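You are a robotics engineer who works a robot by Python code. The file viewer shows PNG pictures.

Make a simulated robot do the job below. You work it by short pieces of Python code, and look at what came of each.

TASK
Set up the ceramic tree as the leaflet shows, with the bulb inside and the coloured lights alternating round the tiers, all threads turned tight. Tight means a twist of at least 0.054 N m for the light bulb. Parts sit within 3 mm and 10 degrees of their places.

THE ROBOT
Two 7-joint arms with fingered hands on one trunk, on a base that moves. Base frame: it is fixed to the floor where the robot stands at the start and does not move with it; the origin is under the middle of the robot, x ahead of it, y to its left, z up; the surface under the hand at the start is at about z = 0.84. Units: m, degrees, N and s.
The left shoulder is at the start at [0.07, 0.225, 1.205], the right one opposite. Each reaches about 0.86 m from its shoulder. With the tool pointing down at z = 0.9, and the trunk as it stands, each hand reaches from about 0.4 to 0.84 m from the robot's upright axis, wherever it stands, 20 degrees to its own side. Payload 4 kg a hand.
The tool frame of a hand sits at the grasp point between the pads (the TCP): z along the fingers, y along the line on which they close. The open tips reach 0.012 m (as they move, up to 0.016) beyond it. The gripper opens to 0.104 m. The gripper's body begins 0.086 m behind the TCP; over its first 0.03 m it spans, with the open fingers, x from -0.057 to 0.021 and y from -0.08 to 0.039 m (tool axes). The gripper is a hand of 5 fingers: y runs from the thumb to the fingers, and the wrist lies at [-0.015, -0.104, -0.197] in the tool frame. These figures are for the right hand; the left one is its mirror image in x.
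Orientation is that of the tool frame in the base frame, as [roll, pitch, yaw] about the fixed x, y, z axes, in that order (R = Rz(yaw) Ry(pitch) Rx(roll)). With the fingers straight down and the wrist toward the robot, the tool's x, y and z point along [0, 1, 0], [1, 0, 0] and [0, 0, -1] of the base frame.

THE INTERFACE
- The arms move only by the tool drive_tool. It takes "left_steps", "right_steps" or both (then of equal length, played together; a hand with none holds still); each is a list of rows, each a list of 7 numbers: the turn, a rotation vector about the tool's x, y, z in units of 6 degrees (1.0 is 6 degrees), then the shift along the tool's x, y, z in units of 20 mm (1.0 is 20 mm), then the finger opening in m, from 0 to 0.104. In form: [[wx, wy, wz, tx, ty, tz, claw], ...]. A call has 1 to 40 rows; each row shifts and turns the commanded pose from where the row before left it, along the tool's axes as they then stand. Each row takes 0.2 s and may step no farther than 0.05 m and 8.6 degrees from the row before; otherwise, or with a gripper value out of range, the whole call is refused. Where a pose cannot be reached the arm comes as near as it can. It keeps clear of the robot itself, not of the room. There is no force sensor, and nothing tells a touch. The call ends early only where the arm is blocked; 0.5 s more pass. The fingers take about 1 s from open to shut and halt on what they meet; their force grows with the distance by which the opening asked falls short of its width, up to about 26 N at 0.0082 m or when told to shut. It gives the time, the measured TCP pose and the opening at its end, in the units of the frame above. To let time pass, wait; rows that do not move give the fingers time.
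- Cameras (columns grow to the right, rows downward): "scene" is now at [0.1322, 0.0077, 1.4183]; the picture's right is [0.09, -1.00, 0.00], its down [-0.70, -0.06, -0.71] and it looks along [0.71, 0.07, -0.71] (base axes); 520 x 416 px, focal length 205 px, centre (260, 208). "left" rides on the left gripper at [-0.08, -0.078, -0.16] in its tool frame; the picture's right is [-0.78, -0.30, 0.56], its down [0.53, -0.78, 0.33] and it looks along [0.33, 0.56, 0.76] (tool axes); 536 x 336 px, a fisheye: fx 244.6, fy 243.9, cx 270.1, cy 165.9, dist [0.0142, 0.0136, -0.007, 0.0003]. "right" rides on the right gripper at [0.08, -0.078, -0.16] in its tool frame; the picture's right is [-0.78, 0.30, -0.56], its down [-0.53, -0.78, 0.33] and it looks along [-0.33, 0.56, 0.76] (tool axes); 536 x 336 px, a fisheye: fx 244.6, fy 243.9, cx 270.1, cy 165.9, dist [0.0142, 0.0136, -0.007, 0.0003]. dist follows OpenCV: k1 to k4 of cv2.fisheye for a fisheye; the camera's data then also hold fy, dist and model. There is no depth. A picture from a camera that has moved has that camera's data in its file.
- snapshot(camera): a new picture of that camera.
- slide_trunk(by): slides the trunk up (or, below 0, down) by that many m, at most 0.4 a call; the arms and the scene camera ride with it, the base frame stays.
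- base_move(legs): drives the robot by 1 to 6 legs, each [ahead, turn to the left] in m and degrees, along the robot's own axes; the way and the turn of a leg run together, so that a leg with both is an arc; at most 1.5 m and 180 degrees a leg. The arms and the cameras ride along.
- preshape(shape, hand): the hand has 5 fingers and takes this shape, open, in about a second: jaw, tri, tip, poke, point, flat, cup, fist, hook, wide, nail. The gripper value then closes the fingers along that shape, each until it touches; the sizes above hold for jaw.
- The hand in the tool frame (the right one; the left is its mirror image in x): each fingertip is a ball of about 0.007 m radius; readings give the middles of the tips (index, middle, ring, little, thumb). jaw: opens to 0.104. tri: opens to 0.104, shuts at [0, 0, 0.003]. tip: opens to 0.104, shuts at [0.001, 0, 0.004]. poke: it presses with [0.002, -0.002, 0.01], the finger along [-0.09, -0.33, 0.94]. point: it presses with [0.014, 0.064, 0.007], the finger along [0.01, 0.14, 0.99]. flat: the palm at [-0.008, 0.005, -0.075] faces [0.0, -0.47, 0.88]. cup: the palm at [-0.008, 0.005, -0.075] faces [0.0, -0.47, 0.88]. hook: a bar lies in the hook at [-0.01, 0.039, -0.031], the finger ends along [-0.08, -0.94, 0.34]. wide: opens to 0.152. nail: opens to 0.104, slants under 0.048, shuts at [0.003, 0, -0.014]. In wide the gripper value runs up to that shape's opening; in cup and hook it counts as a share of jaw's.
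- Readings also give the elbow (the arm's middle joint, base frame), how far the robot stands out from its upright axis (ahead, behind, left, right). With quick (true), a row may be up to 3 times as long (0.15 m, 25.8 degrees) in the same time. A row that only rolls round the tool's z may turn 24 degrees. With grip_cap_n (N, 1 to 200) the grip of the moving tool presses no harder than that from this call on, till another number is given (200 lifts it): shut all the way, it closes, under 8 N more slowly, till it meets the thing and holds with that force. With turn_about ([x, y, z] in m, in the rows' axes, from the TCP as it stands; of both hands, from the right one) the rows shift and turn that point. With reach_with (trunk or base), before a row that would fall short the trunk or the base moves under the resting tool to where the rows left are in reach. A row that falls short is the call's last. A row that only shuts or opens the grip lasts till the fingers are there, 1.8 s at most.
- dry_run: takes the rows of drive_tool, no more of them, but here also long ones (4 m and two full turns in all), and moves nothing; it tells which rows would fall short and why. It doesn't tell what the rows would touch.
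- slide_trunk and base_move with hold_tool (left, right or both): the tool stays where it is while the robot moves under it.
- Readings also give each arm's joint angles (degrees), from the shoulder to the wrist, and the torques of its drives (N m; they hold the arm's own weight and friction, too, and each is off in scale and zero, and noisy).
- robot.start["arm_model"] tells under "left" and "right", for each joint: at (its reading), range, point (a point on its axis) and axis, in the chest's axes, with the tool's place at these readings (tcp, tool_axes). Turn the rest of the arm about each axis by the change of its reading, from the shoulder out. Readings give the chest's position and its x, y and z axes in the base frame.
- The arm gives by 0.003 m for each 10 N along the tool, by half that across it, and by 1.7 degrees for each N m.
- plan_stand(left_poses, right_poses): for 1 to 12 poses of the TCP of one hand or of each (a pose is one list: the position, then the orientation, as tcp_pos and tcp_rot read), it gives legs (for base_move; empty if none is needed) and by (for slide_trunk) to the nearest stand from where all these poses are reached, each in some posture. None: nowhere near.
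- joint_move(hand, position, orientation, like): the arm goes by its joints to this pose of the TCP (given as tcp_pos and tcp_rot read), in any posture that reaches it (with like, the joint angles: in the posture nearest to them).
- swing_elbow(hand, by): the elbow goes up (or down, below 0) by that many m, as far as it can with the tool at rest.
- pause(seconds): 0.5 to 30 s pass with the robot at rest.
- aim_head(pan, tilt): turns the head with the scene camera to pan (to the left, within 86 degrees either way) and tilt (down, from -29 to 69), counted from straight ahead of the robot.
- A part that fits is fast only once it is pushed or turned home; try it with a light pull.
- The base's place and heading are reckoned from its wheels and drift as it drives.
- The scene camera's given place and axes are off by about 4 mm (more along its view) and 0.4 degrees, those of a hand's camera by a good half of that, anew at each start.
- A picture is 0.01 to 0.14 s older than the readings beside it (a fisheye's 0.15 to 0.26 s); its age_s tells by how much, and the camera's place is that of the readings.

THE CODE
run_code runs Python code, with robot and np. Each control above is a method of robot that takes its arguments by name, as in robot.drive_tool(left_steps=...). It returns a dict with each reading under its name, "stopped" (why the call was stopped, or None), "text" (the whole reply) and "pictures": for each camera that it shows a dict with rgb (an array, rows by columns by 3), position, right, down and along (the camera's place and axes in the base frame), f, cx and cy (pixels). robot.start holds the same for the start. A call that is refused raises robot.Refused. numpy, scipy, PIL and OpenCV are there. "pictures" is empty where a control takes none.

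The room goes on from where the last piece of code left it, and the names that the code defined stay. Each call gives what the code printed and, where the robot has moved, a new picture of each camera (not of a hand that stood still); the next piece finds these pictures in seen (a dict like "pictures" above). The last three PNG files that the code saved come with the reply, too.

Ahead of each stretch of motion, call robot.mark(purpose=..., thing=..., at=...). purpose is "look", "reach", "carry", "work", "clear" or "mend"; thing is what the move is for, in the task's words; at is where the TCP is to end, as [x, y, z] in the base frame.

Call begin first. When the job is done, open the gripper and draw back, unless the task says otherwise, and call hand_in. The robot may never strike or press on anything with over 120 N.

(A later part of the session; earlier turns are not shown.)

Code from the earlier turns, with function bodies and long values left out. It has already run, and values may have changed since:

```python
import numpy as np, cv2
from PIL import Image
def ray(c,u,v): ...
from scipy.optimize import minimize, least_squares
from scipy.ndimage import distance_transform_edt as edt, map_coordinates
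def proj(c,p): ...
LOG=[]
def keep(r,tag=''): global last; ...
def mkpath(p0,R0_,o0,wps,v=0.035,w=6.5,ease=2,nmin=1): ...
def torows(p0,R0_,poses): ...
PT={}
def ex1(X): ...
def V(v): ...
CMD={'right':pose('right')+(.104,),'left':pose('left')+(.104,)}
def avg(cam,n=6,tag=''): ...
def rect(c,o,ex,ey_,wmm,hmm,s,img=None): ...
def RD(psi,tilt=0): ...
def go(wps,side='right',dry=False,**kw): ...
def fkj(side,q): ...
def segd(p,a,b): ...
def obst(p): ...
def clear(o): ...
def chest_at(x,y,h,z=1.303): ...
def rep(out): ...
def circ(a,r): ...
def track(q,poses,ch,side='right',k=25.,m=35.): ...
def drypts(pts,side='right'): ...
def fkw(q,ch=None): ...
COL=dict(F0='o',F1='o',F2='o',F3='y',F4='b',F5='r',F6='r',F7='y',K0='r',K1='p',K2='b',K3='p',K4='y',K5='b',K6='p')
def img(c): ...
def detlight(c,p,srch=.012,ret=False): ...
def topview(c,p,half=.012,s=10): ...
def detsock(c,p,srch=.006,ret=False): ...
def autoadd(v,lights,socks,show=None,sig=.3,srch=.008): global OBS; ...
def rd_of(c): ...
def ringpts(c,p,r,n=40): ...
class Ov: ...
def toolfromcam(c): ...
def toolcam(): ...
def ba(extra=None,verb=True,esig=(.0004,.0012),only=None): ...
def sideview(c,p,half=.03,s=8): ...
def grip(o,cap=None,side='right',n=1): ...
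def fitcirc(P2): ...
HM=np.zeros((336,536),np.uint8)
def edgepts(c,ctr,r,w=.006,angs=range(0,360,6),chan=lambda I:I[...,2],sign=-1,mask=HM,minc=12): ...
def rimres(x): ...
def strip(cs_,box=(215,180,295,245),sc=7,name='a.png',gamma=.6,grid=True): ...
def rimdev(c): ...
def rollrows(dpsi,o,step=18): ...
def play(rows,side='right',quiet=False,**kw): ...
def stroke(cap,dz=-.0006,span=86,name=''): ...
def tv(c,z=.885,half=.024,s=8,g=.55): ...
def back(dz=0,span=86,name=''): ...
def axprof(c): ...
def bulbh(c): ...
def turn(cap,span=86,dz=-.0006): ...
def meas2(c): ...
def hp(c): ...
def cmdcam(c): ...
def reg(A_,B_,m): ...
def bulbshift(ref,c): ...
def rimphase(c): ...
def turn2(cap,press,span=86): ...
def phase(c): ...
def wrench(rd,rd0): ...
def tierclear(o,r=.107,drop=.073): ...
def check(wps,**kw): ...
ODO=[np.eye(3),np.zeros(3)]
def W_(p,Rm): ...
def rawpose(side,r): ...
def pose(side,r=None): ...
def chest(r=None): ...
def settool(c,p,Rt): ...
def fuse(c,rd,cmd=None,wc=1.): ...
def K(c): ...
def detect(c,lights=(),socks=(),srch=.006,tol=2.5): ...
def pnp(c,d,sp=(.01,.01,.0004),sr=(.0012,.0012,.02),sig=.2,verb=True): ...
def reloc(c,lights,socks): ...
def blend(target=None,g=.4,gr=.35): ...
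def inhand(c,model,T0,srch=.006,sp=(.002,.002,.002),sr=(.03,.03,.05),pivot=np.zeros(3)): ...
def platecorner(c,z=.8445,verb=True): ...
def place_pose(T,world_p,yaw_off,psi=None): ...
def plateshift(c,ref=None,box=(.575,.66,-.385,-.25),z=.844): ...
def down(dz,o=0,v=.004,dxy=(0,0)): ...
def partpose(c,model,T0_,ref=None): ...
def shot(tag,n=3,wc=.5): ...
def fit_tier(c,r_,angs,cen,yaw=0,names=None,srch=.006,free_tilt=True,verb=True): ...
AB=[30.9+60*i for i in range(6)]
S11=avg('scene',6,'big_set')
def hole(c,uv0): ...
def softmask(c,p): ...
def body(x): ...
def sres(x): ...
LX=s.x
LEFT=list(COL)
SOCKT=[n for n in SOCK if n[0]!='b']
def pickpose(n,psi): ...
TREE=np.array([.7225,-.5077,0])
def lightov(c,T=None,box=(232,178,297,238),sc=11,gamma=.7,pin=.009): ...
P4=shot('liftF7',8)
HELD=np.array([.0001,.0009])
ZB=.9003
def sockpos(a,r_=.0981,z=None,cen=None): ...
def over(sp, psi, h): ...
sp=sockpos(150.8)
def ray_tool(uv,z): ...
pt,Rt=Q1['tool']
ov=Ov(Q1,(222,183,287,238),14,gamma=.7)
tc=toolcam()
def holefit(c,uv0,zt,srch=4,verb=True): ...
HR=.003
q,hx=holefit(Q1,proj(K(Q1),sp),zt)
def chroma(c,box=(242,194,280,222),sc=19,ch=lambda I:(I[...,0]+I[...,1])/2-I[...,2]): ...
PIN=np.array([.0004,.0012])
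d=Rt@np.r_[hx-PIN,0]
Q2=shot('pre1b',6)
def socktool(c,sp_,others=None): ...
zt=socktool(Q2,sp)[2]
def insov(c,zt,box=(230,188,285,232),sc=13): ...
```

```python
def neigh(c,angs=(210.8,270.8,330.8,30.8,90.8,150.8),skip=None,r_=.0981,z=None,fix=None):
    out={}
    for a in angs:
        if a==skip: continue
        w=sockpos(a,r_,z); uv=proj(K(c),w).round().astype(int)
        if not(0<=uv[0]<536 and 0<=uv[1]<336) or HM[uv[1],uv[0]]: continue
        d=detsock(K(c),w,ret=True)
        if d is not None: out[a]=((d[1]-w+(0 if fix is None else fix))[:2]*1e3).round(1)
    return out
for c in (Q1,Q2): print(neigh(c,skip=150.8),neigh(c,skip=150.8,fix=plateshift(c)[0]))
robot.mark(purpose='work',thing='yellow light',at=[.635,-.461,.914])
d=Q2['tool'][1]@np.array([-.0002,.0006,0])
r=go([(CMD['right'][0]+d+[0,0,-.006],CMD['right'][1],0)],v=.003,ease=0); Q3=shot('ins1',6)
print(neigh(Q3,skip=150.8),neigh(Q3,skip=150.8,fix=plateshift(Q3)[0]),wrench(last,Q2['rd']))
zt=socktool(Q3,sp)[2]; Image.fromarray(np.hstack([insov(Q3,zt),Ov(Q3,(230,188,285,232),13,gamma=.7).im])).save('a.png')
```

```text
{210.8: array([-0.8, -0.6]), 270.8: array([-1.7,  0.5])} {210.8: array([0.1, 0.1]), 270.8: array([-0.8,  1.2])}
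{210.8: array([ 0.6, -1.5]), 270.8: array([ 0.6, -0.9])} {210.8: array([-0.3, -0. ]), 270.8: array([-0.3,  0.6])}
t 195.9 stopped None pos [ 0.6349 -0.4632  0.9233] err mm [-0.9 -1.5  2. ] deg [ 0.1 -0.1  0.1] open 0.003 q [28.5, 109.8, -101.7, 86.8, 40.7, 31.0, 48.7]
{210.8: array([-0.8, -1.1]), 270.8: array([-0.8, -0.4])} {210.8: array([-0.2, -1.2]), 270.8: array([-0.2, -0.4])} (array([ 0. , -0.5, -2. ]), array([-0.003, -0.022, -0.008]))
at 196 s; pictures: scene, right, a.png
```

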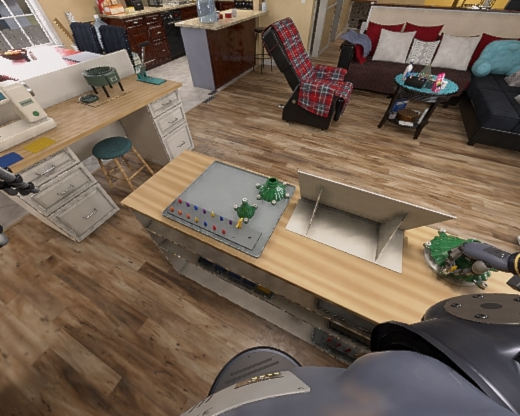

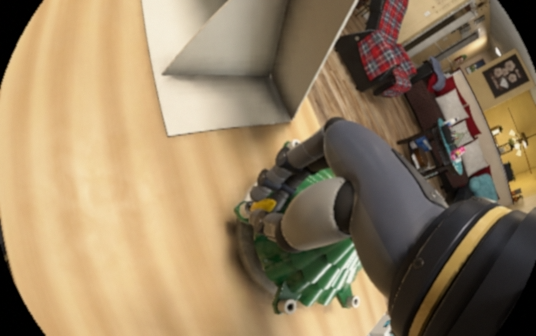

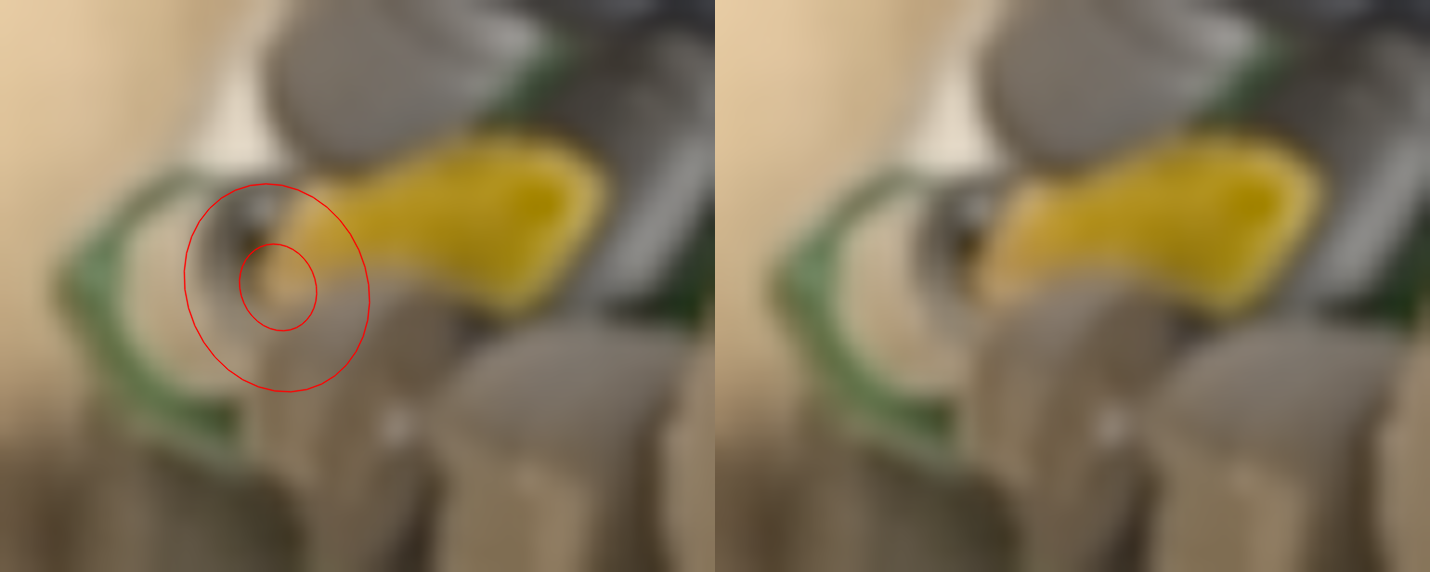

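```python
tc=toolcam(); p_=np.r_[PIN,.0235]; JT=np.stack([proj(tc,p_+e*.001)-proj(tc,p_) for e in np.eye(3)],1); print(JT, np.linalg.solve(JT[:,:2],[-1.2,-.7]))
d=Q3['tool'][1]@np.array([.0014,.0001,0])
r=go([(CMD['right'][0]+d,CMD['right'][1],0)],v=.0007,ease=0,hold=1); Q4=shot('ins2',6)
print(neigh(Q4,skip=150.8),neigh(Q4,skip=150.8,fix=plateshift(Q4)[0]),wrench(last,Q2['rd']))
Image.fromarray(np.hstack([Ov(c,(230,188,285,232),13,gamma=.7).im for c in(Q3,Q4)])).save('a.png')
```

```text
[[-0.9163  0.3745 -0.5569]
 [-0.5336 -0.971   0.2088]] [1.3101 0.001 ]
t 196.8 stopped None pos [ 0.6346 -0.4611  0.9224] err mm [-0.3 -0.5  1.1] deg [ 0.1 -0.3  0.2] open 0.003 q [28.7, 109.8, -101.7, 87.2, 40.9, 30.5, 48.4]
{210.8: array([-0.4, -0.6]), 270.8: array([-0.3,  0.3])} {210.8: array([ 0. , -0.5]), 270.8: array([0.1, 0.4])} (array([-1.7,  0.1, -2.3]), array([-0.01 , -0.001, -0.043]))
at 197 s; pictures: scene, a.png
```

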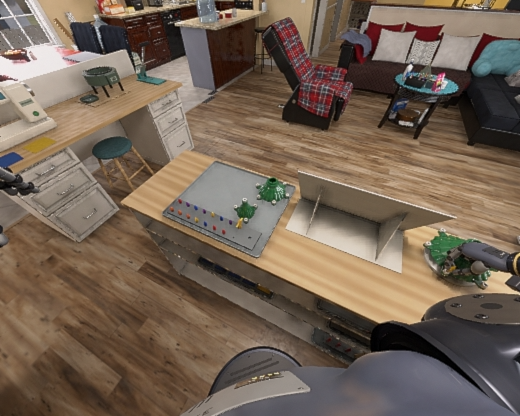

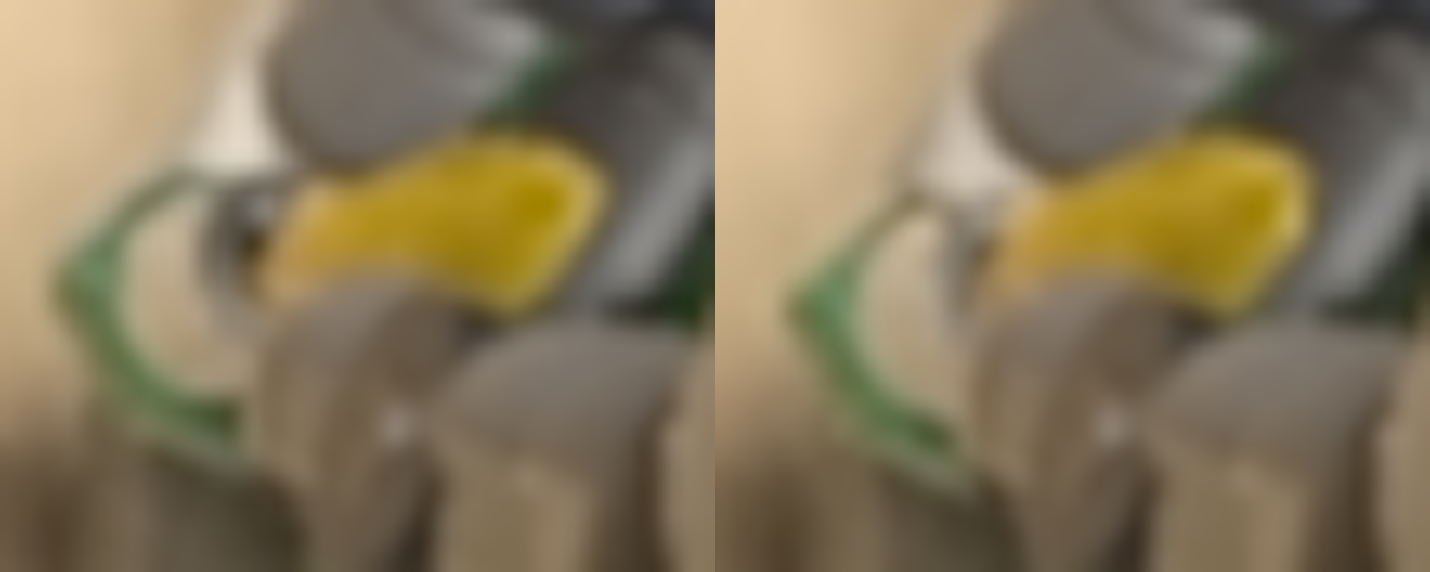

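```python
r=go([(CMD['right'][0]+[0,0,-.004],CMD['right'][1],0)],v=.002,ease=0); Q5=shot('ins3',6)
print(neigh(Q5,skip=150.8),neigh(Q5,skip=150.8,fix=plateshift(Q5)[0]),wrench(last,Q2['rd']))
Image.fromarray(np.hstack([Ov(c,(230,188,285,232),13,gamma=.7).im for c in(Q4,Q5)])).save('a.png')
S12=avg('scene',6,'ins3'); Image.fromarray(np.hstack([Ov(s_,(415,215,515,295),7,gamma=.8).im for s_ in(S11,S12)])).save('b.png')
```

```text
t 197.7 stopped None pos [ 0.6339 -0.4609  0.9164] err mm [-1.  -0.3 -0.9] deg [ 0.1 -0.1  0.2] open 0.0029 q [29.1, 109.1, -102.4, 86.7, 41.4, 30.6, 47.8]
{210.8: array([-0.1, -1.4]), 270.8: array([-0.1,  0.7])} {210.8: array([ 0.1, -1.1]), 270.8: array([0.1, 1.1])} (array([-0.1, -0.1,  0.1]), array([-0.011,  0.   , -0.019]))
at 198 s; pictures: scene, right, a.png, b.png
```

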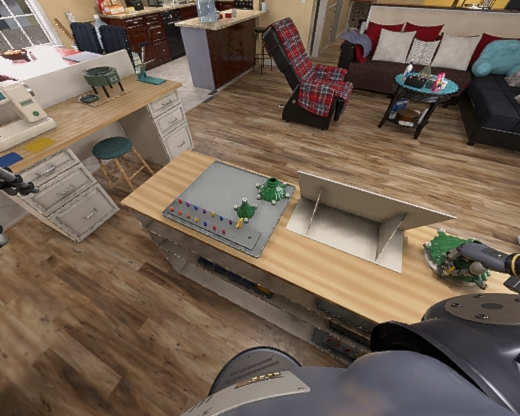

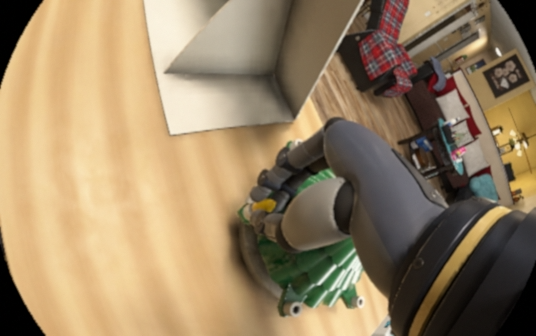

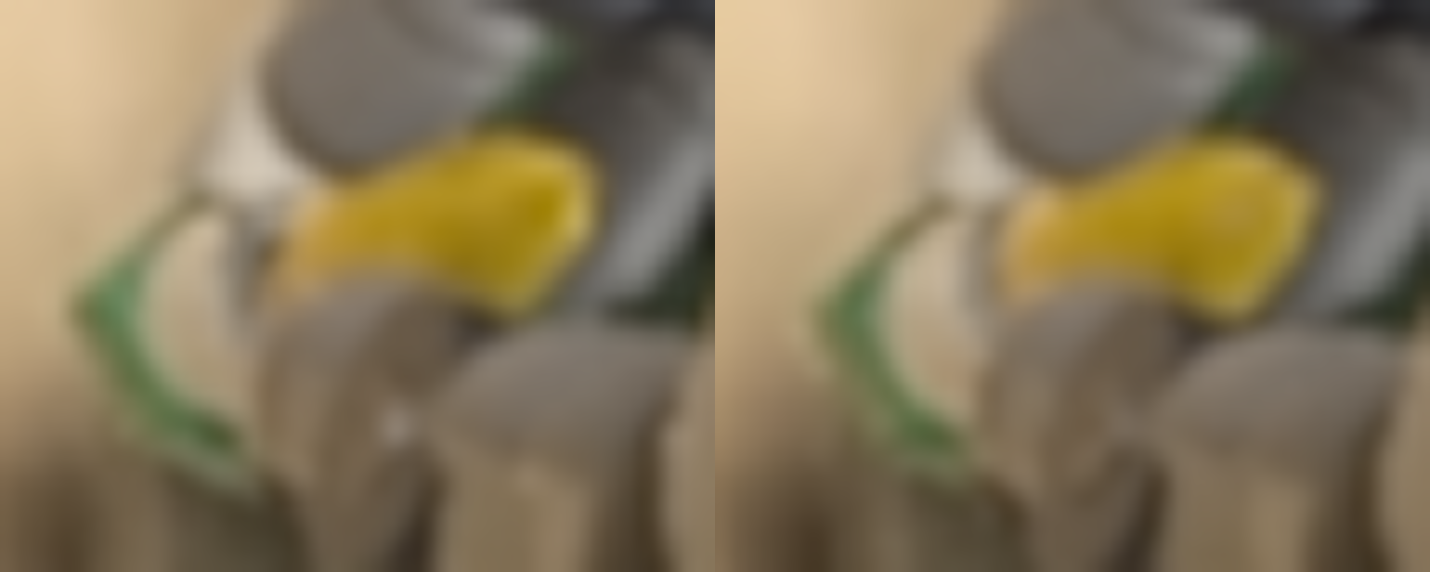

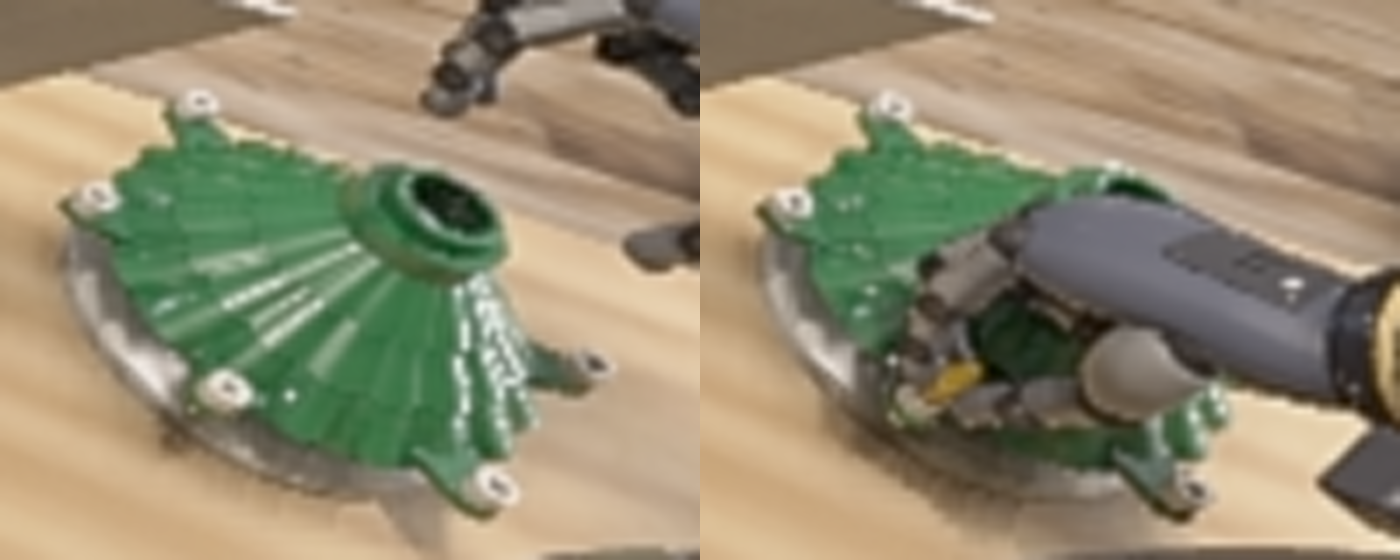

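```python
r=go([(CMD['right'][0]+[0,0,-.0045],CMD['right'][1],0)],v=.002,ease=0); Q6=shot('ins4',6)
print(neigh(Q6,skip=150.8),neigh(Q6,skip=150.8,fix=plateshift(Q6)[0]),wrench(last,Q2['rd']))
Image.fromarray(np.hstack([Ov(c,(230,188,285,232),13,gamma=.7).im for c in(Q5,Q6)])).save('a.png')
S13=avg('scene',6,'ins4'); Image.fromarray(np.hstack([Ov(s_,(415,215,515,295),7,gamma=.8).im for s_ in(S12,S13)])).save('b.png')
```

```text
t 198.6 stopped None pos [ 0.6354 -0.4612  0.9135] err mm [ 0.5 -0.6  0.7] deg [ 0.1 -0.1  0.1] open 0.0029 q [29.5, 108.6, -103.1, 86.2, 42.1, 30.7, 47.2]
{210.8: array([-0.1, -1.9]), 270.8: array([ 0.4, -0. ])} {210.8: array([ 0.2, -1.4]), 270.8: array([0.7, 0.5])} (array([-0.9,  0.2, -1.6]), array([ 0.002, -0.024, -0.004]))
at 199 s; pictures: scene, right, a.png, b.png
```

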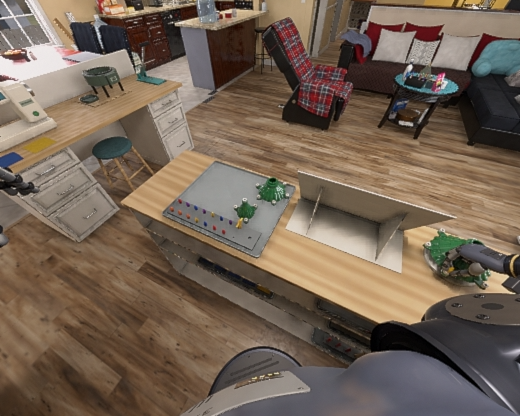

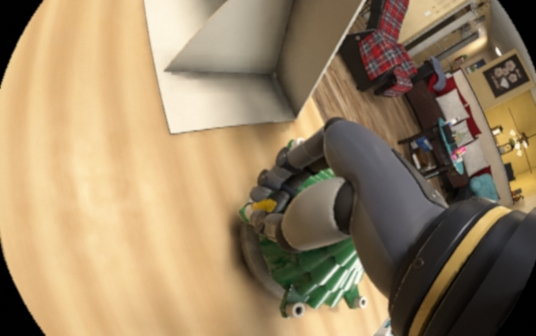

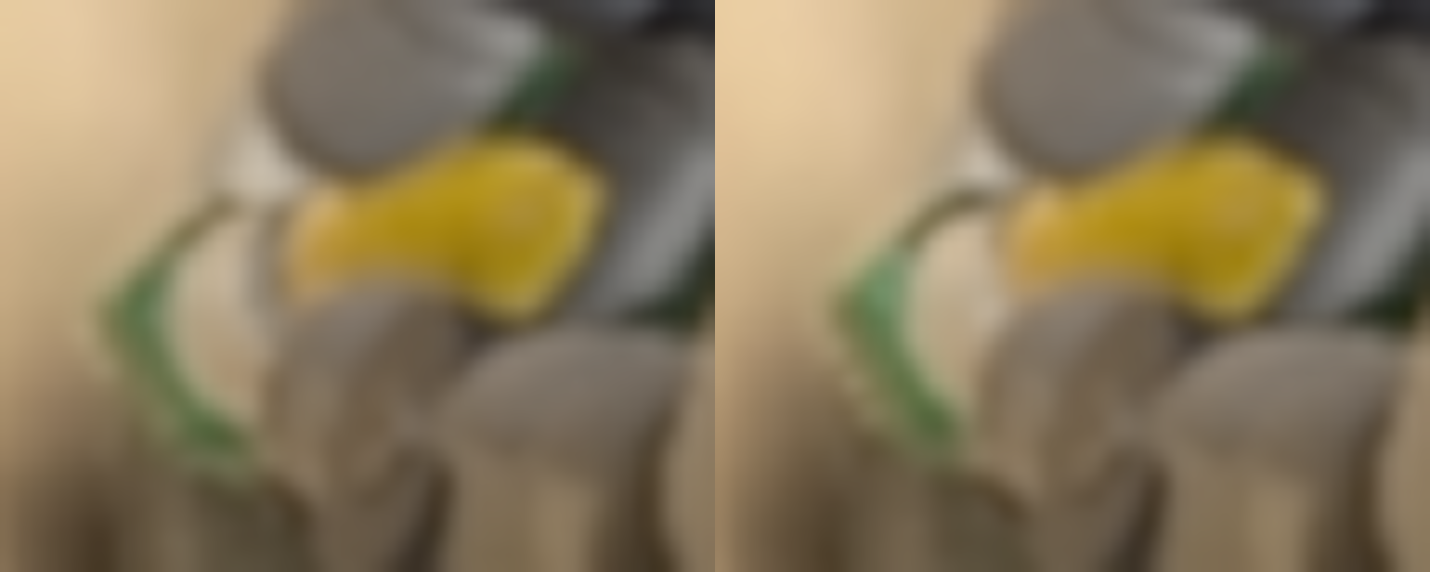

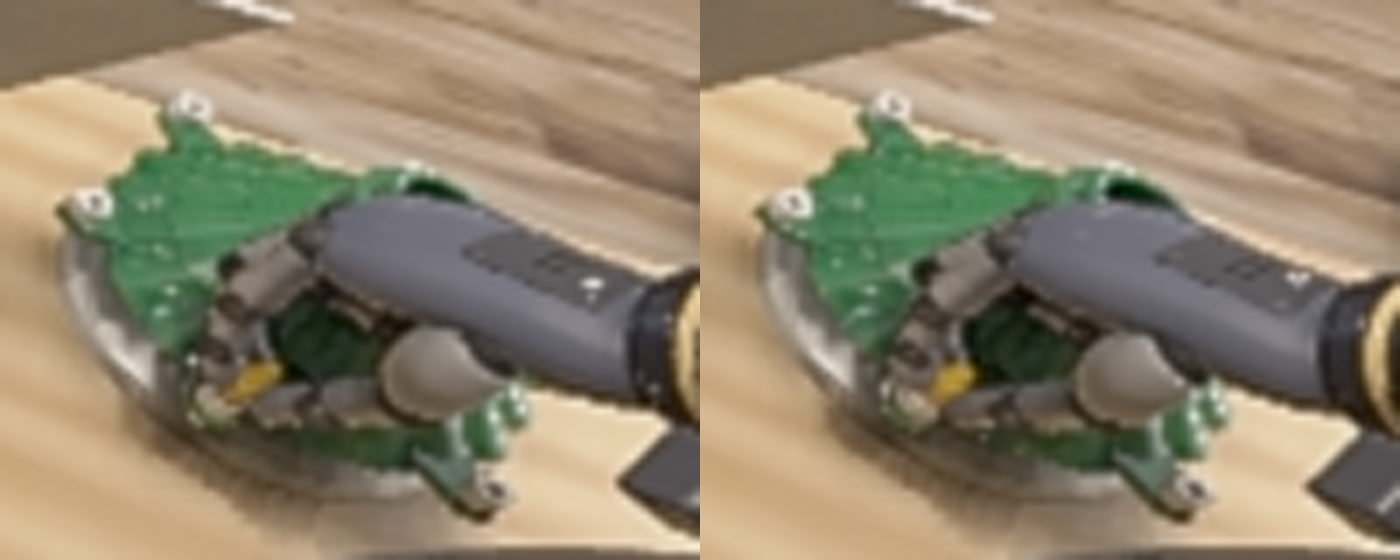

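```python
r=go([(CMD['right'][0]+[0,0,-.002],CMD['right'][1],0)],v=.001,ease=0); Q7=shot('ins5',6); S14=avg('scene',6,'ins5')
print(neigh(Q7,skip=150.8,fix=plateshift(Q7)[0]),wrench(last,Q2['rd']))
r=go([(CMD['right'][0]+[0,0,.0065],CMD['right'][1],0)],v=.002,ease=0); Q8=shot('pull',6); S15=avg('scene',6,'pull')
print(neigh(Q8,skip=150.8,fix=plateshift(Q8)[0]),wrench(last,Q2['rd']))
Image.fromarray(np.hstack([Ov(c,(230,188,285,232),9,gamma=.7).im for c in(Q6,Q7,Q8)])).save('a.png')
Image.fromarray(np.hstack([Ov(s_,(415,215,515,295),5,gamma=.8).im for s_ in(S13,S14,S15)])).save('b.png')
```

```text
t 199.3 stopped None pos [ 0.6334 -0.4609  0.9113] err mm [-1.5 -0.3  0.5] deg [ 0.1 -0.1  0.1] open 0.0037 q [29.6, 108.3, -103.2, 86.1, 42.2, 30.7, 47.0]
{210.8: array([-0.3, -0.3]), 270.8: array([1.1, 1.5])} (array([ 0.4, -0.3, -2.9]), array([-0.006, -0.024, -0.01 ]))
t 200.4 stopped None pos [ 0.6341 -0.4605  0.9167] err mm [-0.8  0.1 -0.6] deg [ 0.1 -0.1  0.1] open 0.0044 q [29.0, 109.2, -102.4, 86.7, 41.5, 30.6, 47.7]
{210.8: array([ 0.6, -3.7]), 270.8: array([ 1.8, -1.9])} (array([-1.7, -0.4,  0.9]), array([-0.033,  0.014, -0.062]))
at 200 s; pictures: scene, right, a.png, b.png
```

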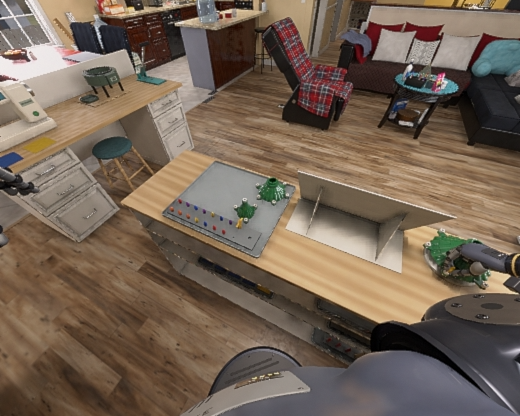

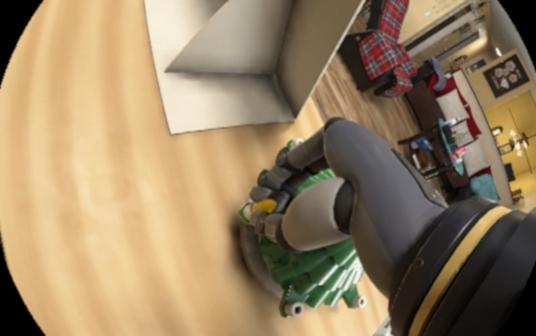

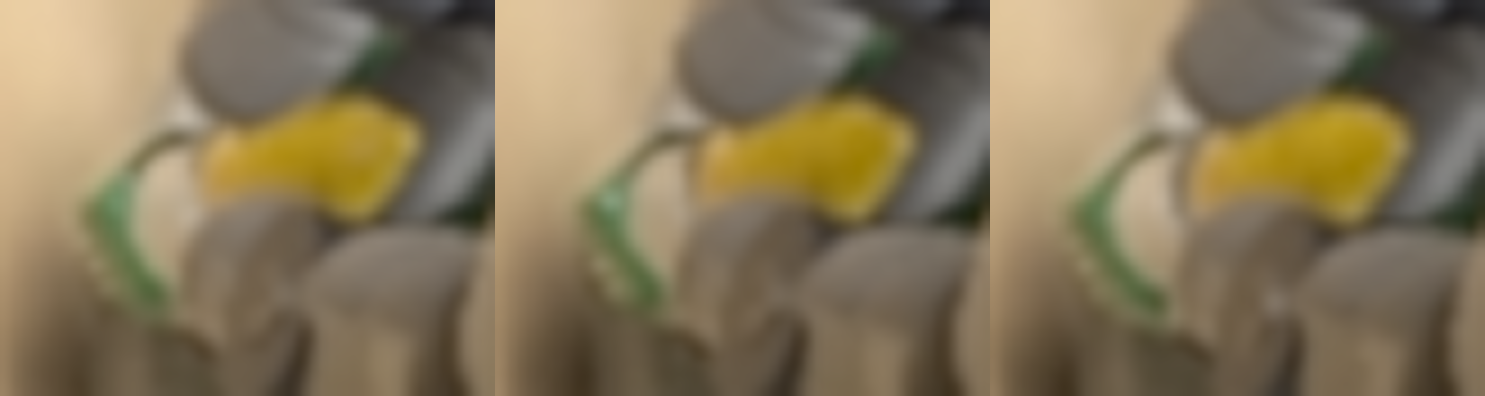

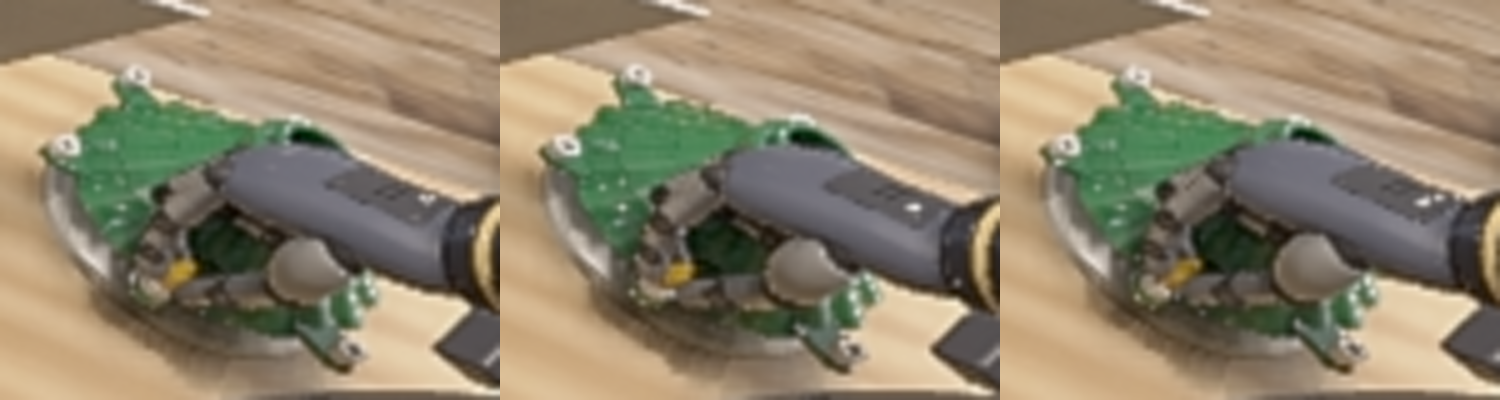

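```python
r=go([(CMD['right'][0]+[0,0,-.0062],CMD['right'][1],0)],v=.002,ease=0); Q9=shot('ins6',4)
robot.mark(purpose='clear',thing='yellow light',at=[.62,-.46,.97])
p0,Rr,_=CMD['right']
r=go([(p0+[0,0,.002],Rr,.022)],v=.002,ease=0,hold=2,quiet=True)
r=go([(p0+[0,0,.03],Rr,.024),(p0+[-.01,0,.05],Rr,.024)],v=.02); Q10=shot('done1',6)
xb=fit_tier(Q10,.0981,AB,np.r_[TREE[:2],ZB],0,names=[0,1,3,4,5],free_tilt=False); print(plateshift(Q10))
def lightat(c,p,col=(0,255,255),ov=None):
    h=cv2.convexHull(ov.px(proj(K(c) if 'tool' in c else c,body(LX)*[1.07,1.07,1]+p)).astype(np.float32))[:,0]; cv2.polylines(ov.im,[np.round(h*16).astype(np.int32)],True,col,1,cv2.LINE_AA,4)
ov=Ov(Q10,(205,185,275,250),11,gamma=.8); w=xb[:3]+circ(150.9+np.degrees(xb[5]),.0981); lightat(Q10,w+[0,0,.011],ov=ov); ov.hc(K(Q10),w,.0072)
Image.fromarray(np.hstack([ov.im,Ov(Q10,(205,185,275,250),11,gamma=.8).im])).save('a.png')
```

```text
t 201.6 stopped None pos [ 0.6344 -0.4601  0.9125] err mm [-0.5  0.5  1.4] deg [ 0.1 -0.1  0.1] open 0.0053 q [29.5, 108.3, -103.1, 86.1, 42.2, 30.6, 47.0]
t 204.8 stopped None pos [ 0.6247 -0.4615  0.9607] err mm [-0.2 -0.9 -0.4] deg [ 0.  -0.3  0.2] open 0.023 q [25.8, 116.3, -98.1, 92.7, 38.5, 30.9, 51.2]
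tier [3, 4] centre [ 0.722  -0.5085  0.9011] rot [-0.   -0.    1.34] rms 0.0
(array([-0.0003, -0.0004,  0.    ]), 0.995037036147435)
at 205 s; pictures: scene, right, a.png
```

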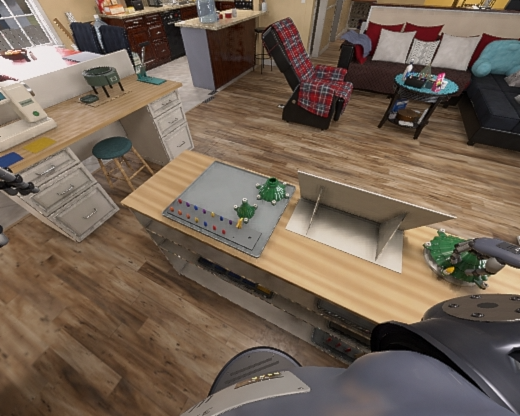

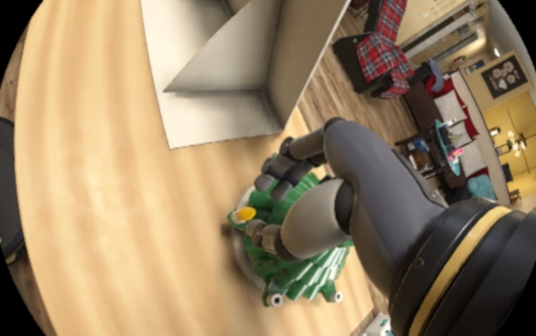

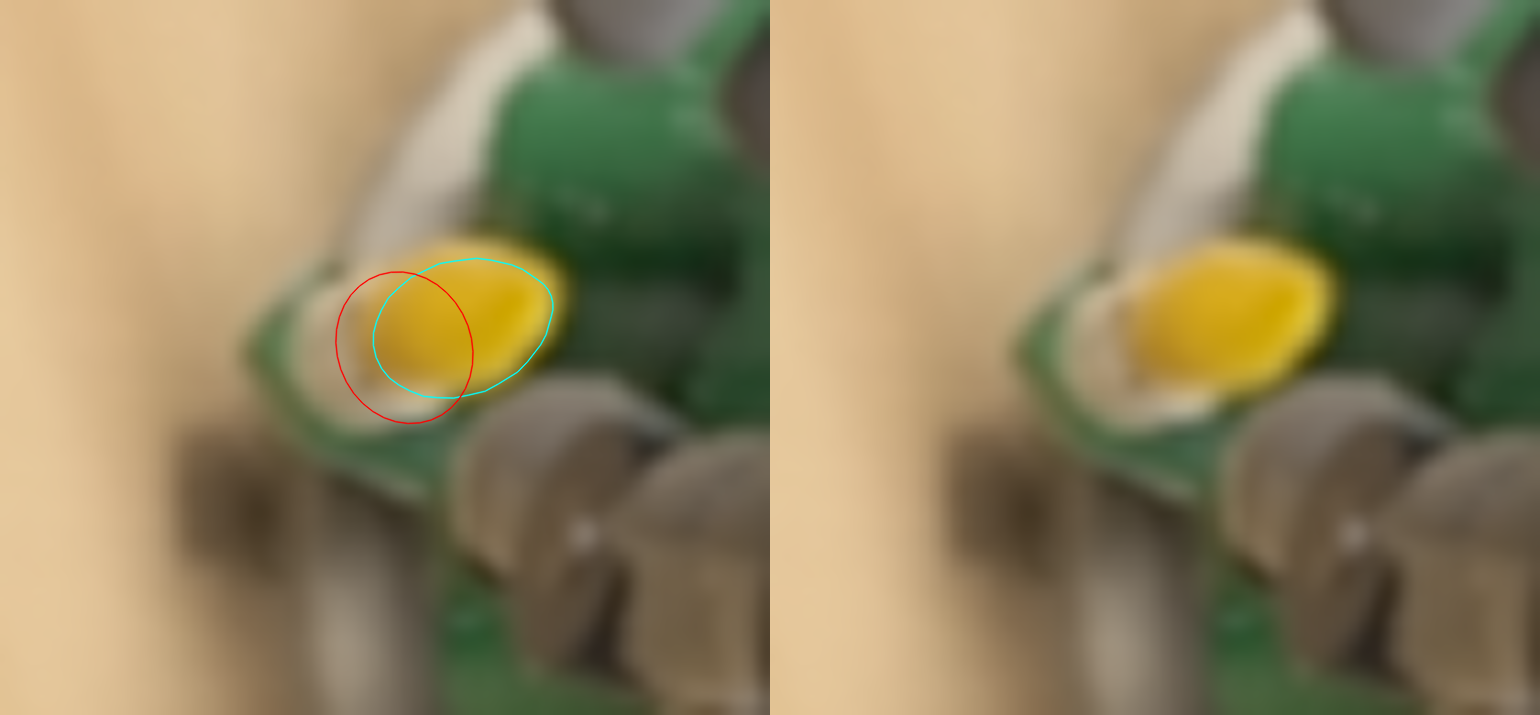

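```python
LEFT.remove('F7'); YAWB=1.3; TREE=np.array([.7222,-.5080,0])
LOFF=np.array([-.0006,.001,.003])
def safe(o,m=.015): return max(x['err'] for x in o)<.006 and min(min(clear(x).values()) for x in o)>m
def checked(wps,v=.04,m=.015,**kw):
    p0,Rr,o0=CMD['right']; poses=mkpath(p0,Rr,o0,[(np.array(a,float),b,c_) for a,b,c_ in wps],v); rows=torows(p0,Rr,poses)
    txt=robot.dry_run(right_steps=rows[:40])['text'].split('\nright fingertips')[0]; o=track(last['right_joint angles'],poses,chest(),k=0)
    print(len(rows),'rows',txt[:200],'|',rep(o))
    assert txt.startswith('every row') and min(min(clear(x).values()) for x in o if x['err']<.01)>m, 'path not safe'
    return go(wps,v=v,**kw)
def route_out(psi=46): return [([.525,-.31,.965],RD(psi),.022),([.518,-.05,.955],RD(psi),.022)]
def route_in(psi=46): return [([.518,-.05,.955],RD(psi),0),([.525,-.31,.965],RD(psi),0)]
def fetch(n,psi,first=(),route=True):
    pg,Rg=pickpose(n,psi); robot.mark(purpose='reach',thing=dict(r='red',y='yellow',o='orange',b='blue',p='purple')[COL[n]]+' light',at=[float(x) for x in pg])
    checked(list(first)+(route_out() if route else [])+[(pg+[.005,-.03,.07],RD(psi-2),.022),(pg+[0,0,.043],Rg,.022),(pg+[0,0,.024],Rg,.022)])
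    c=shot('pre'+n,3); tp=pnp(c,detect(c,LEFT,SOCKT),sp=(.01,.01,.0005)); print(n,'in tool',(tp[1].T@(PT[n]-tp[0])*1e3).round(1)); return c,tp
def grasp(n,psi,tp):
    global HELD,ZH
    pg,Rg=pickpose(n,psi); blend(tp,1.,.4)
    go([(pg,Rg,.02)],v=.012); c=shot('open'+n,3); tp=pnp(c,detect(c,LEFT,SOCKT),sp=(.01,.01,.0005)); e=tp[1].T@(PT[n]-tp[0]); print(n,'in tool',(e*1e3).round(1))
    if np.abs(e-LOFF).max()>.0017:
        go([(CMD['right'][0]+Rg@(e-LOFF),Rg,.02)],v=.002,ease=0); c=shot('open'+n,3); tp=pnp(c,detect(c,LEFT,SOCKT),sp=(.01,.01,.0005)); e=tp[1].T@(PT[n]-tp[0]); print(n,'in tool',(e*1e3).round(1))
    LEFT.remove(n); grip(0,cap=7); c1=shot('closed'+n,3); tp=pnp(c1,detect(c1,LEFT,SOCKT),sp=(.01,.01,.0005),verb=False); e2=tp[1].T@(PT[n]-tp[0]); print('   closed: in tool',(e2*1e3).round(1))
    HELD=(e[:2]+e2[:2])/2; ZH=(e[2]+e2[2])/2
    robot.mark(purpose='carry',thing=dict(r='red',y='yellow',o='orange',b='blue',p='purple')[COL[n]]+' light',at=[float(x) for x in DEST])
    go([(CMD['right'][0]+[0,0,.034],Rg,0)],v=.013); c2=shot('lift'+n,8); return c,c1,c2
def pinview(c,PINxy=None,zp=None,box=(242,194,280,222),sc=19):
    PINxy=HELD if PINxy is None else PINxy; zp=ZH+.0195 if zp is None else zp
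    I=img(c); x0,y0,x1,y1=box; n=I/(I.sum(2,keepdims=True)+30); bg=np.median(n[200:207,240:247].reshape(-1,3),0); fg=np.median(n[204:208,258:266].reshape(-1,3),0); d=fg-bg; C=(n-bg)@d/(d@d)
    t=cv2.resize(C[y0:y1,x0:x1].astype(np.float32),None,fx=sc,fy=sc,interpolation=cv2.INTER_CUBIC)
    ov=Ov(c,box,sc,gamma=.6,gain=1.5); ov2=Ov(c,box,sc); ov2.im=np.ascontiguousarray(np.repeat(np.clip(t*330,0,255).astype(np.uint8)[...,None],3,2))
    for o_ in(ov,ov2): o_.hc(toolcam(),np.r_[PINxy,zp],.0021,(0,255,255)); o_.line(toolcam(),[np.r_[PINxy,z] for z in(-.012,.03)],(0,255,255))
    return np.hstack([ov.im,ov2.im])
DEST=sockpos(212.2)+[0,0,.014]
c,tp=fetch('F6',60)
A1=grasp('F6',60,tp)
Image.fromarray(np.vstack([pinview(A1[2]),pinview(P4,np.array([.0001,.0009]),.0225)])).save('a.png')
```

```text
22 rows every row is in reach | elb 130 fore 120 wr 84 cam 117 hand 20 | err 0 26:102 16:126 -140:-98 87:137 19:47 -53:29 31:98 step 13
t 209.7 stopped None pos [0.4528 0.2565 0.8953] err mm [-3.7 -1.5  0.2] deg [ 0.  -0.1 -0. ] open 0.0225 q [76.4, 20.7, -110.4, 87.6, 36.0, -50.3, 79.5]
pnp n 10 d mm [ 1.7 -0.  -0.5] deg [-0.03  0.01 -0.02] rms px 0.1
F6 in tool [-1.7  2.1 27. ]
t 211.3 stopped None pos [0.4569 0.2589 0.8718] err mm [0.4 0.9 0.7] deg [ 0.  -0.1  0.2] open 0.0207 q [74.7, 19.5, -111.7, 84.5, 34.4, -48.0, 80.5]
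pnp n 10 d mm [ 1.  -1.  -0.3] deg [-0.02  0.03 -0.01] rms px 0.23
F6 in tool [0.5 0.9 3.5]
t 212.8 open 0.0051 tips [[9.4, 7.7, 4.1], [-8.7, 6.8, 4.7], [0.6, -11.6, 2.0]] 
   closed: in tool [0.6 0.9 3.3]
t 214.4 stopped None pos [0.4569 0.258  0.9042] err mm [ 0.4  0.  -0.9] deg [ 0.1 -0.1 -0. ] open 0.005 q [78.7, 21.0, -111.3, 88.8, 37.8, -50.3, 79.6]
at 214 s; pictures: scene, right, a.png
```

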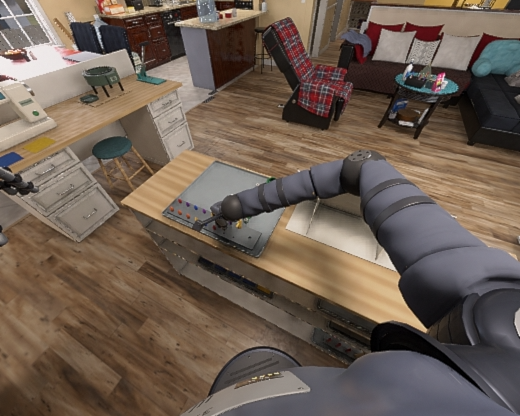

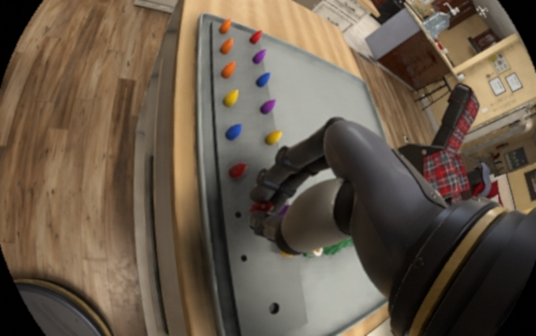

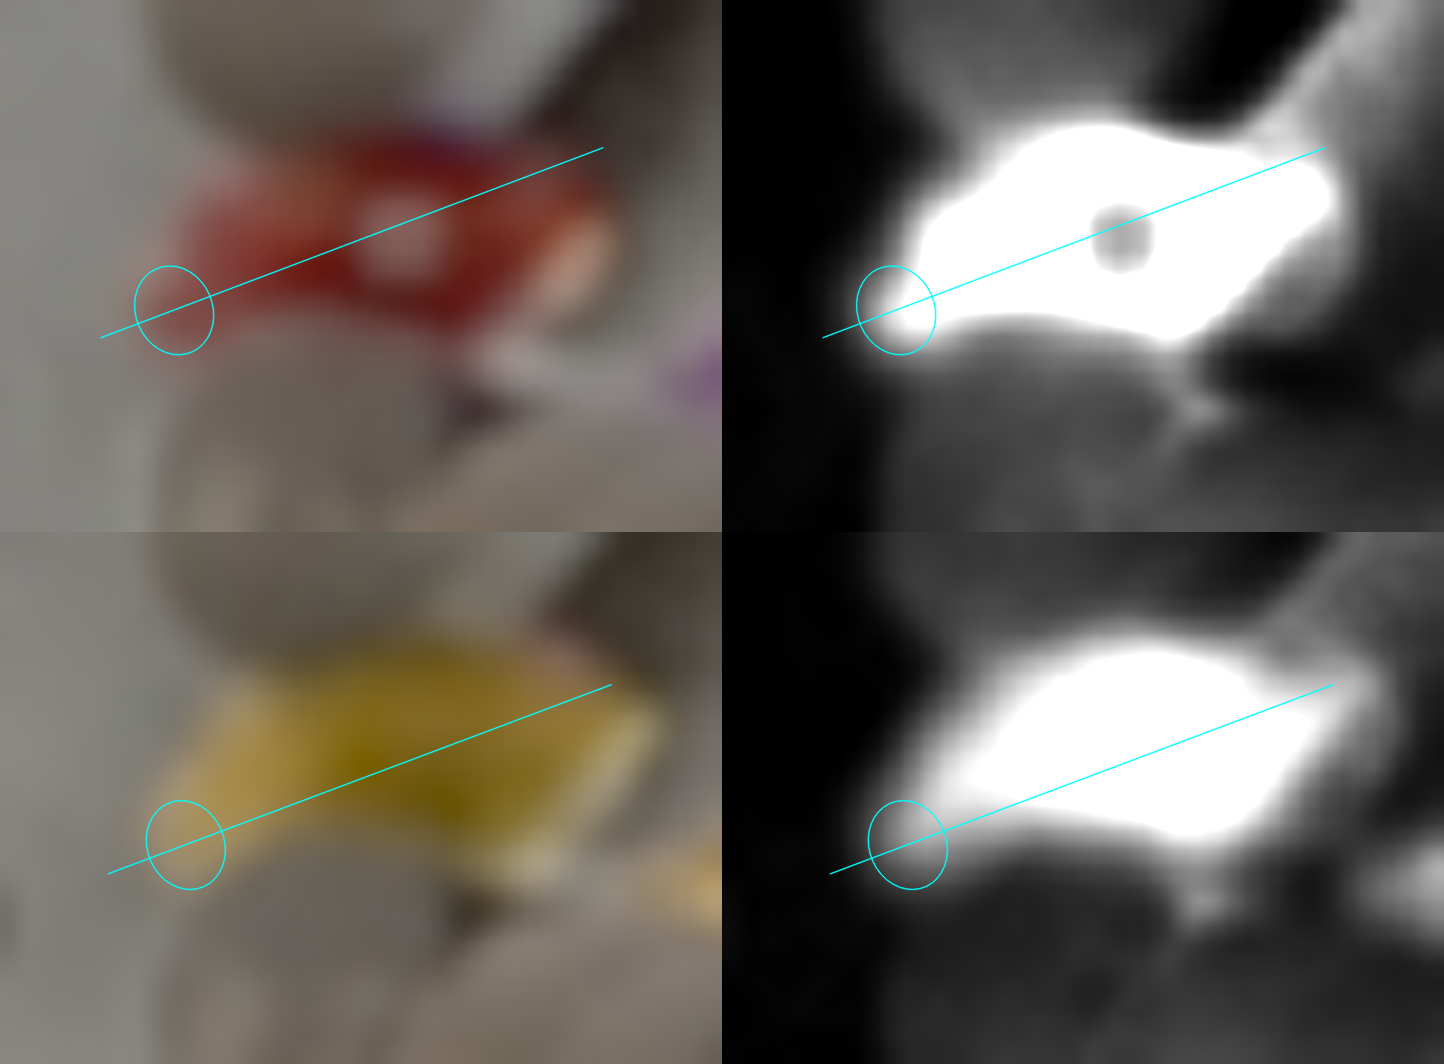

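```python
c2=A1[2]; s_=seen['right']; m=np.zeros((336,536),bool); m[40:300,190:246]=True
print(s_['age_s'],c2['age_s'],reg(img(c2).mean(2).astype(float),img(s_).mean(2).astype(float),m), s_['position']-c2['raw']['position'])
n_=robot.snapshot(camera='right'); print(n_['text']); n_=n_['pictures']['right']; print(reg(img(c2).mean(2).astype(float),img(n_).mean(2).astype(float),m),n_['position']-c2['raw']['position'])
for e in LOG:
    c=e['c']
    if e['cam']=='right' and e['tag'] in('preF7','openF7','closedF7','liftF7','preF6','openF6','closedF6','liftF6'):
        L_=[n for n in COL if n not in('F7','F6')]; tp=pnp(c,detect(c,L_,SOCKT),sp=(.01,.01,.001),verb=False)
        raw=(rawpose('right',c['rd'])[0]+toolfromcam(c['raw'])[0])/2
        print(e['tag'],'pnp-raw',((tp[0]-raw)*1e3).round(1),'pnp-cmd',((tp[0]-c['cmd'][0])*1e3).round(1),'cam-tcp',((toolfromcam(c['raw'])[0]-rawpose('right',c['rd'])[0])*1e3).round(1))
print(ODO)
```

```text
0.166 0.166 [ 0.0012 -0.0056] [0. 0. 0.]
taken
[0.0005 0.001 ] [0. 0. 0.]
preF7 pnp-raw [-1.6 -1.3  0.3] pnp-cmd [-2.5  0.1  0.6] cam-tcp [ 2.5  0.6 -0.8]
openF7 pnp-raw [ 0.8 -2.6  0.8] pnp-cmd [ 0.2 -0.5  0.4] cam-tcp [-0.  -1.3 -1.1]
closedF7 pnp-raw [ 0.6 -2.3  0.1] pnp-cmd [ 0.  -0.3 -0.5] cam-tcp [-0.1 -1.3 -1. ]
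liftF7 pnp-raw [ 0.1 -2.4 -0.8] pnp-cmd [ 0.5 -1.2 -1.6] cam-tcp [ 1.3  1.3 -0.4]
preF6 pnp-raw [ 1.2 -1.2 -0.6] pnp-cmd [-1.7 -0.3 -0.2] cam-tcp [0.9 2.3 0.6]
openF6 pnp-raw [ 0.3 -2.3 -0.7] pnp-cmd [ 0.7 -0.3  0.3] cam-tcp [-0.8 -0.3  0.7]
closedF6 pnp-raw [ 0.3 -2.4 -0.7] pnp-cmd [ 1.2 -0.4  0.1] cam-tcp [-0.8 -0.4  0.8]
liftF6 pnp-raw [ 0.3 -2.   0.3] pnp-cmd [ 1.5 -0.3 -0.3] cam-tcp [0.7 0.9 0.7]
[array([[ 1.    ,  0.0007,  0.    ],
       [-0.0007,  1.    ,  0.    ],
       [ 0.    ,  0.    ,  1.    ]]), array([-0.0006, -0.001 ,  0.    ])]
at 214 s; pictures: none, as the robot has not moved
```

```python
def go2(wps,tail=(),v=.04,m=.015,dry=False):
    """a flowing path and then a slow straight tail, in one call"""
    p0,Rr,o0=CMD['right']; poses=mkpath(p0,Rr,o0,[(np.array(a,float),b,c_) for a,b,c_ in wps],v)
    for tgt,vv in tail:
        a,b,c_=poses[-1]; poses+=mkpath(a,b,c_,[tgt],vv,ease=0)
    rows=torows(p0,Rr,poses); assert len(rows)<=40,len(rows)
    txt=robot.dry_run(right_steps=rows)['text'].split('\nright fingertips')[0]; o=track(last['right_joint angles'],poses,chest(),k=0)
    print(len(rows),'rows',txt[:200],'|',rep(o))
    if dry: return o
    assert txt.startswith('every row') and min(min(clear(x).values()) for x in o if x['err']<.01)>m, 'path not safe'
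    r=keep(robot.drive_tool(right_steps=rows)); CMD['right']=poses[-1]; p,Rm=pose('right')
    print('t',r['time'],r['stopped'] or '','pos',p,'err',((p-poses[-1][0])*1e3).round(1),'q',r['right_joint angles']); assert not r['stopped'],r['text']; return r
def over(sp,psi,gap):
    Rg=RD(psi); return sp+[0,0,gap]-Rg@np.r_[PIN,ZH+.0195],Rg
def look_hole(tag,sp,srch=3.5):
    c=shot(tag,5); zt=socktool(c,sp)[2]; q,hx=holefit(c,proj(toolcam(),socktool(c,sp)),zt,srch=srch)
    print('   gap',round((zt-ZH-.0195)*1e3,1),'hole-pin',((hx-PIN)*1e3).round(2),'pred-pin',((socktool(c,sp)[:2]-PIN)*1e3).round(2))
    box=(230,190,280,230); ov=Ov(c,box,14,gamma=.7); tc=toolcam(); ov.hc(tc,np.r_[hx,zt],.0031); ov.hc(tc,np.r_[hx,zt],.0072); ov.hc(tc,np.r_[PIN,ZH+.0195],.0021,(0,255,255)); ov.dot(tc,np.r_[PIN,zt],(0,255,0))
    Image.fromarray(np.hstack([ov.im,Ov(c,box,14,gamma=.7).im])).save('a.png'); return c,hx
def bring(sp,psi,via=(),gap=.0065,m=.015,dry=False):
    pa,Ra=over(sp,psi,gap)
    return go2([(CMD['right'][0]+[.012,-.07,.04],RD(54),0)]+route_in()+list(via)+[(pa+[0,0,.024],Ra,0)],[((pa,Ra,0),.006)],m=m,dry=dry)
PIN=HELD+[-.0003,-.0003]
sp=sockpos(212.2); bring(sp,45,via=[(sp+[-.045,.03,.075],RD(45),0)])
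H1,hx=look_hole('h_F6',sp); print(neigh(H1,angs=(272.2,332.2)),plateshift(H1)[0])
```

```text
29 rows every row is in reach | elb 94 fore 109 wr 91 cam 172 hand 31 | err 0 26:85 22:127 -123:-106 66:138 21:46 -60:50 33:88 step 11
t 220.5  pos [ 0.6409 -0.5623  0.9287] err [ 2.  -1.4 -1. ] q [34.6, 105.3, -116.9, 65.4, 38.1, 49.8, 54.4]
hole px [243.4  211.88] in tool [ 4.   -1.94  2.29] n 29 sd 0.52
   gap 5.5 hole-pin [ 3.77 -2.53] pred-pin [ 2.05 -0.66]
{} [0.0002 0.0028 0.    ]
at 221 s; pictures: scene, right, a.png
```

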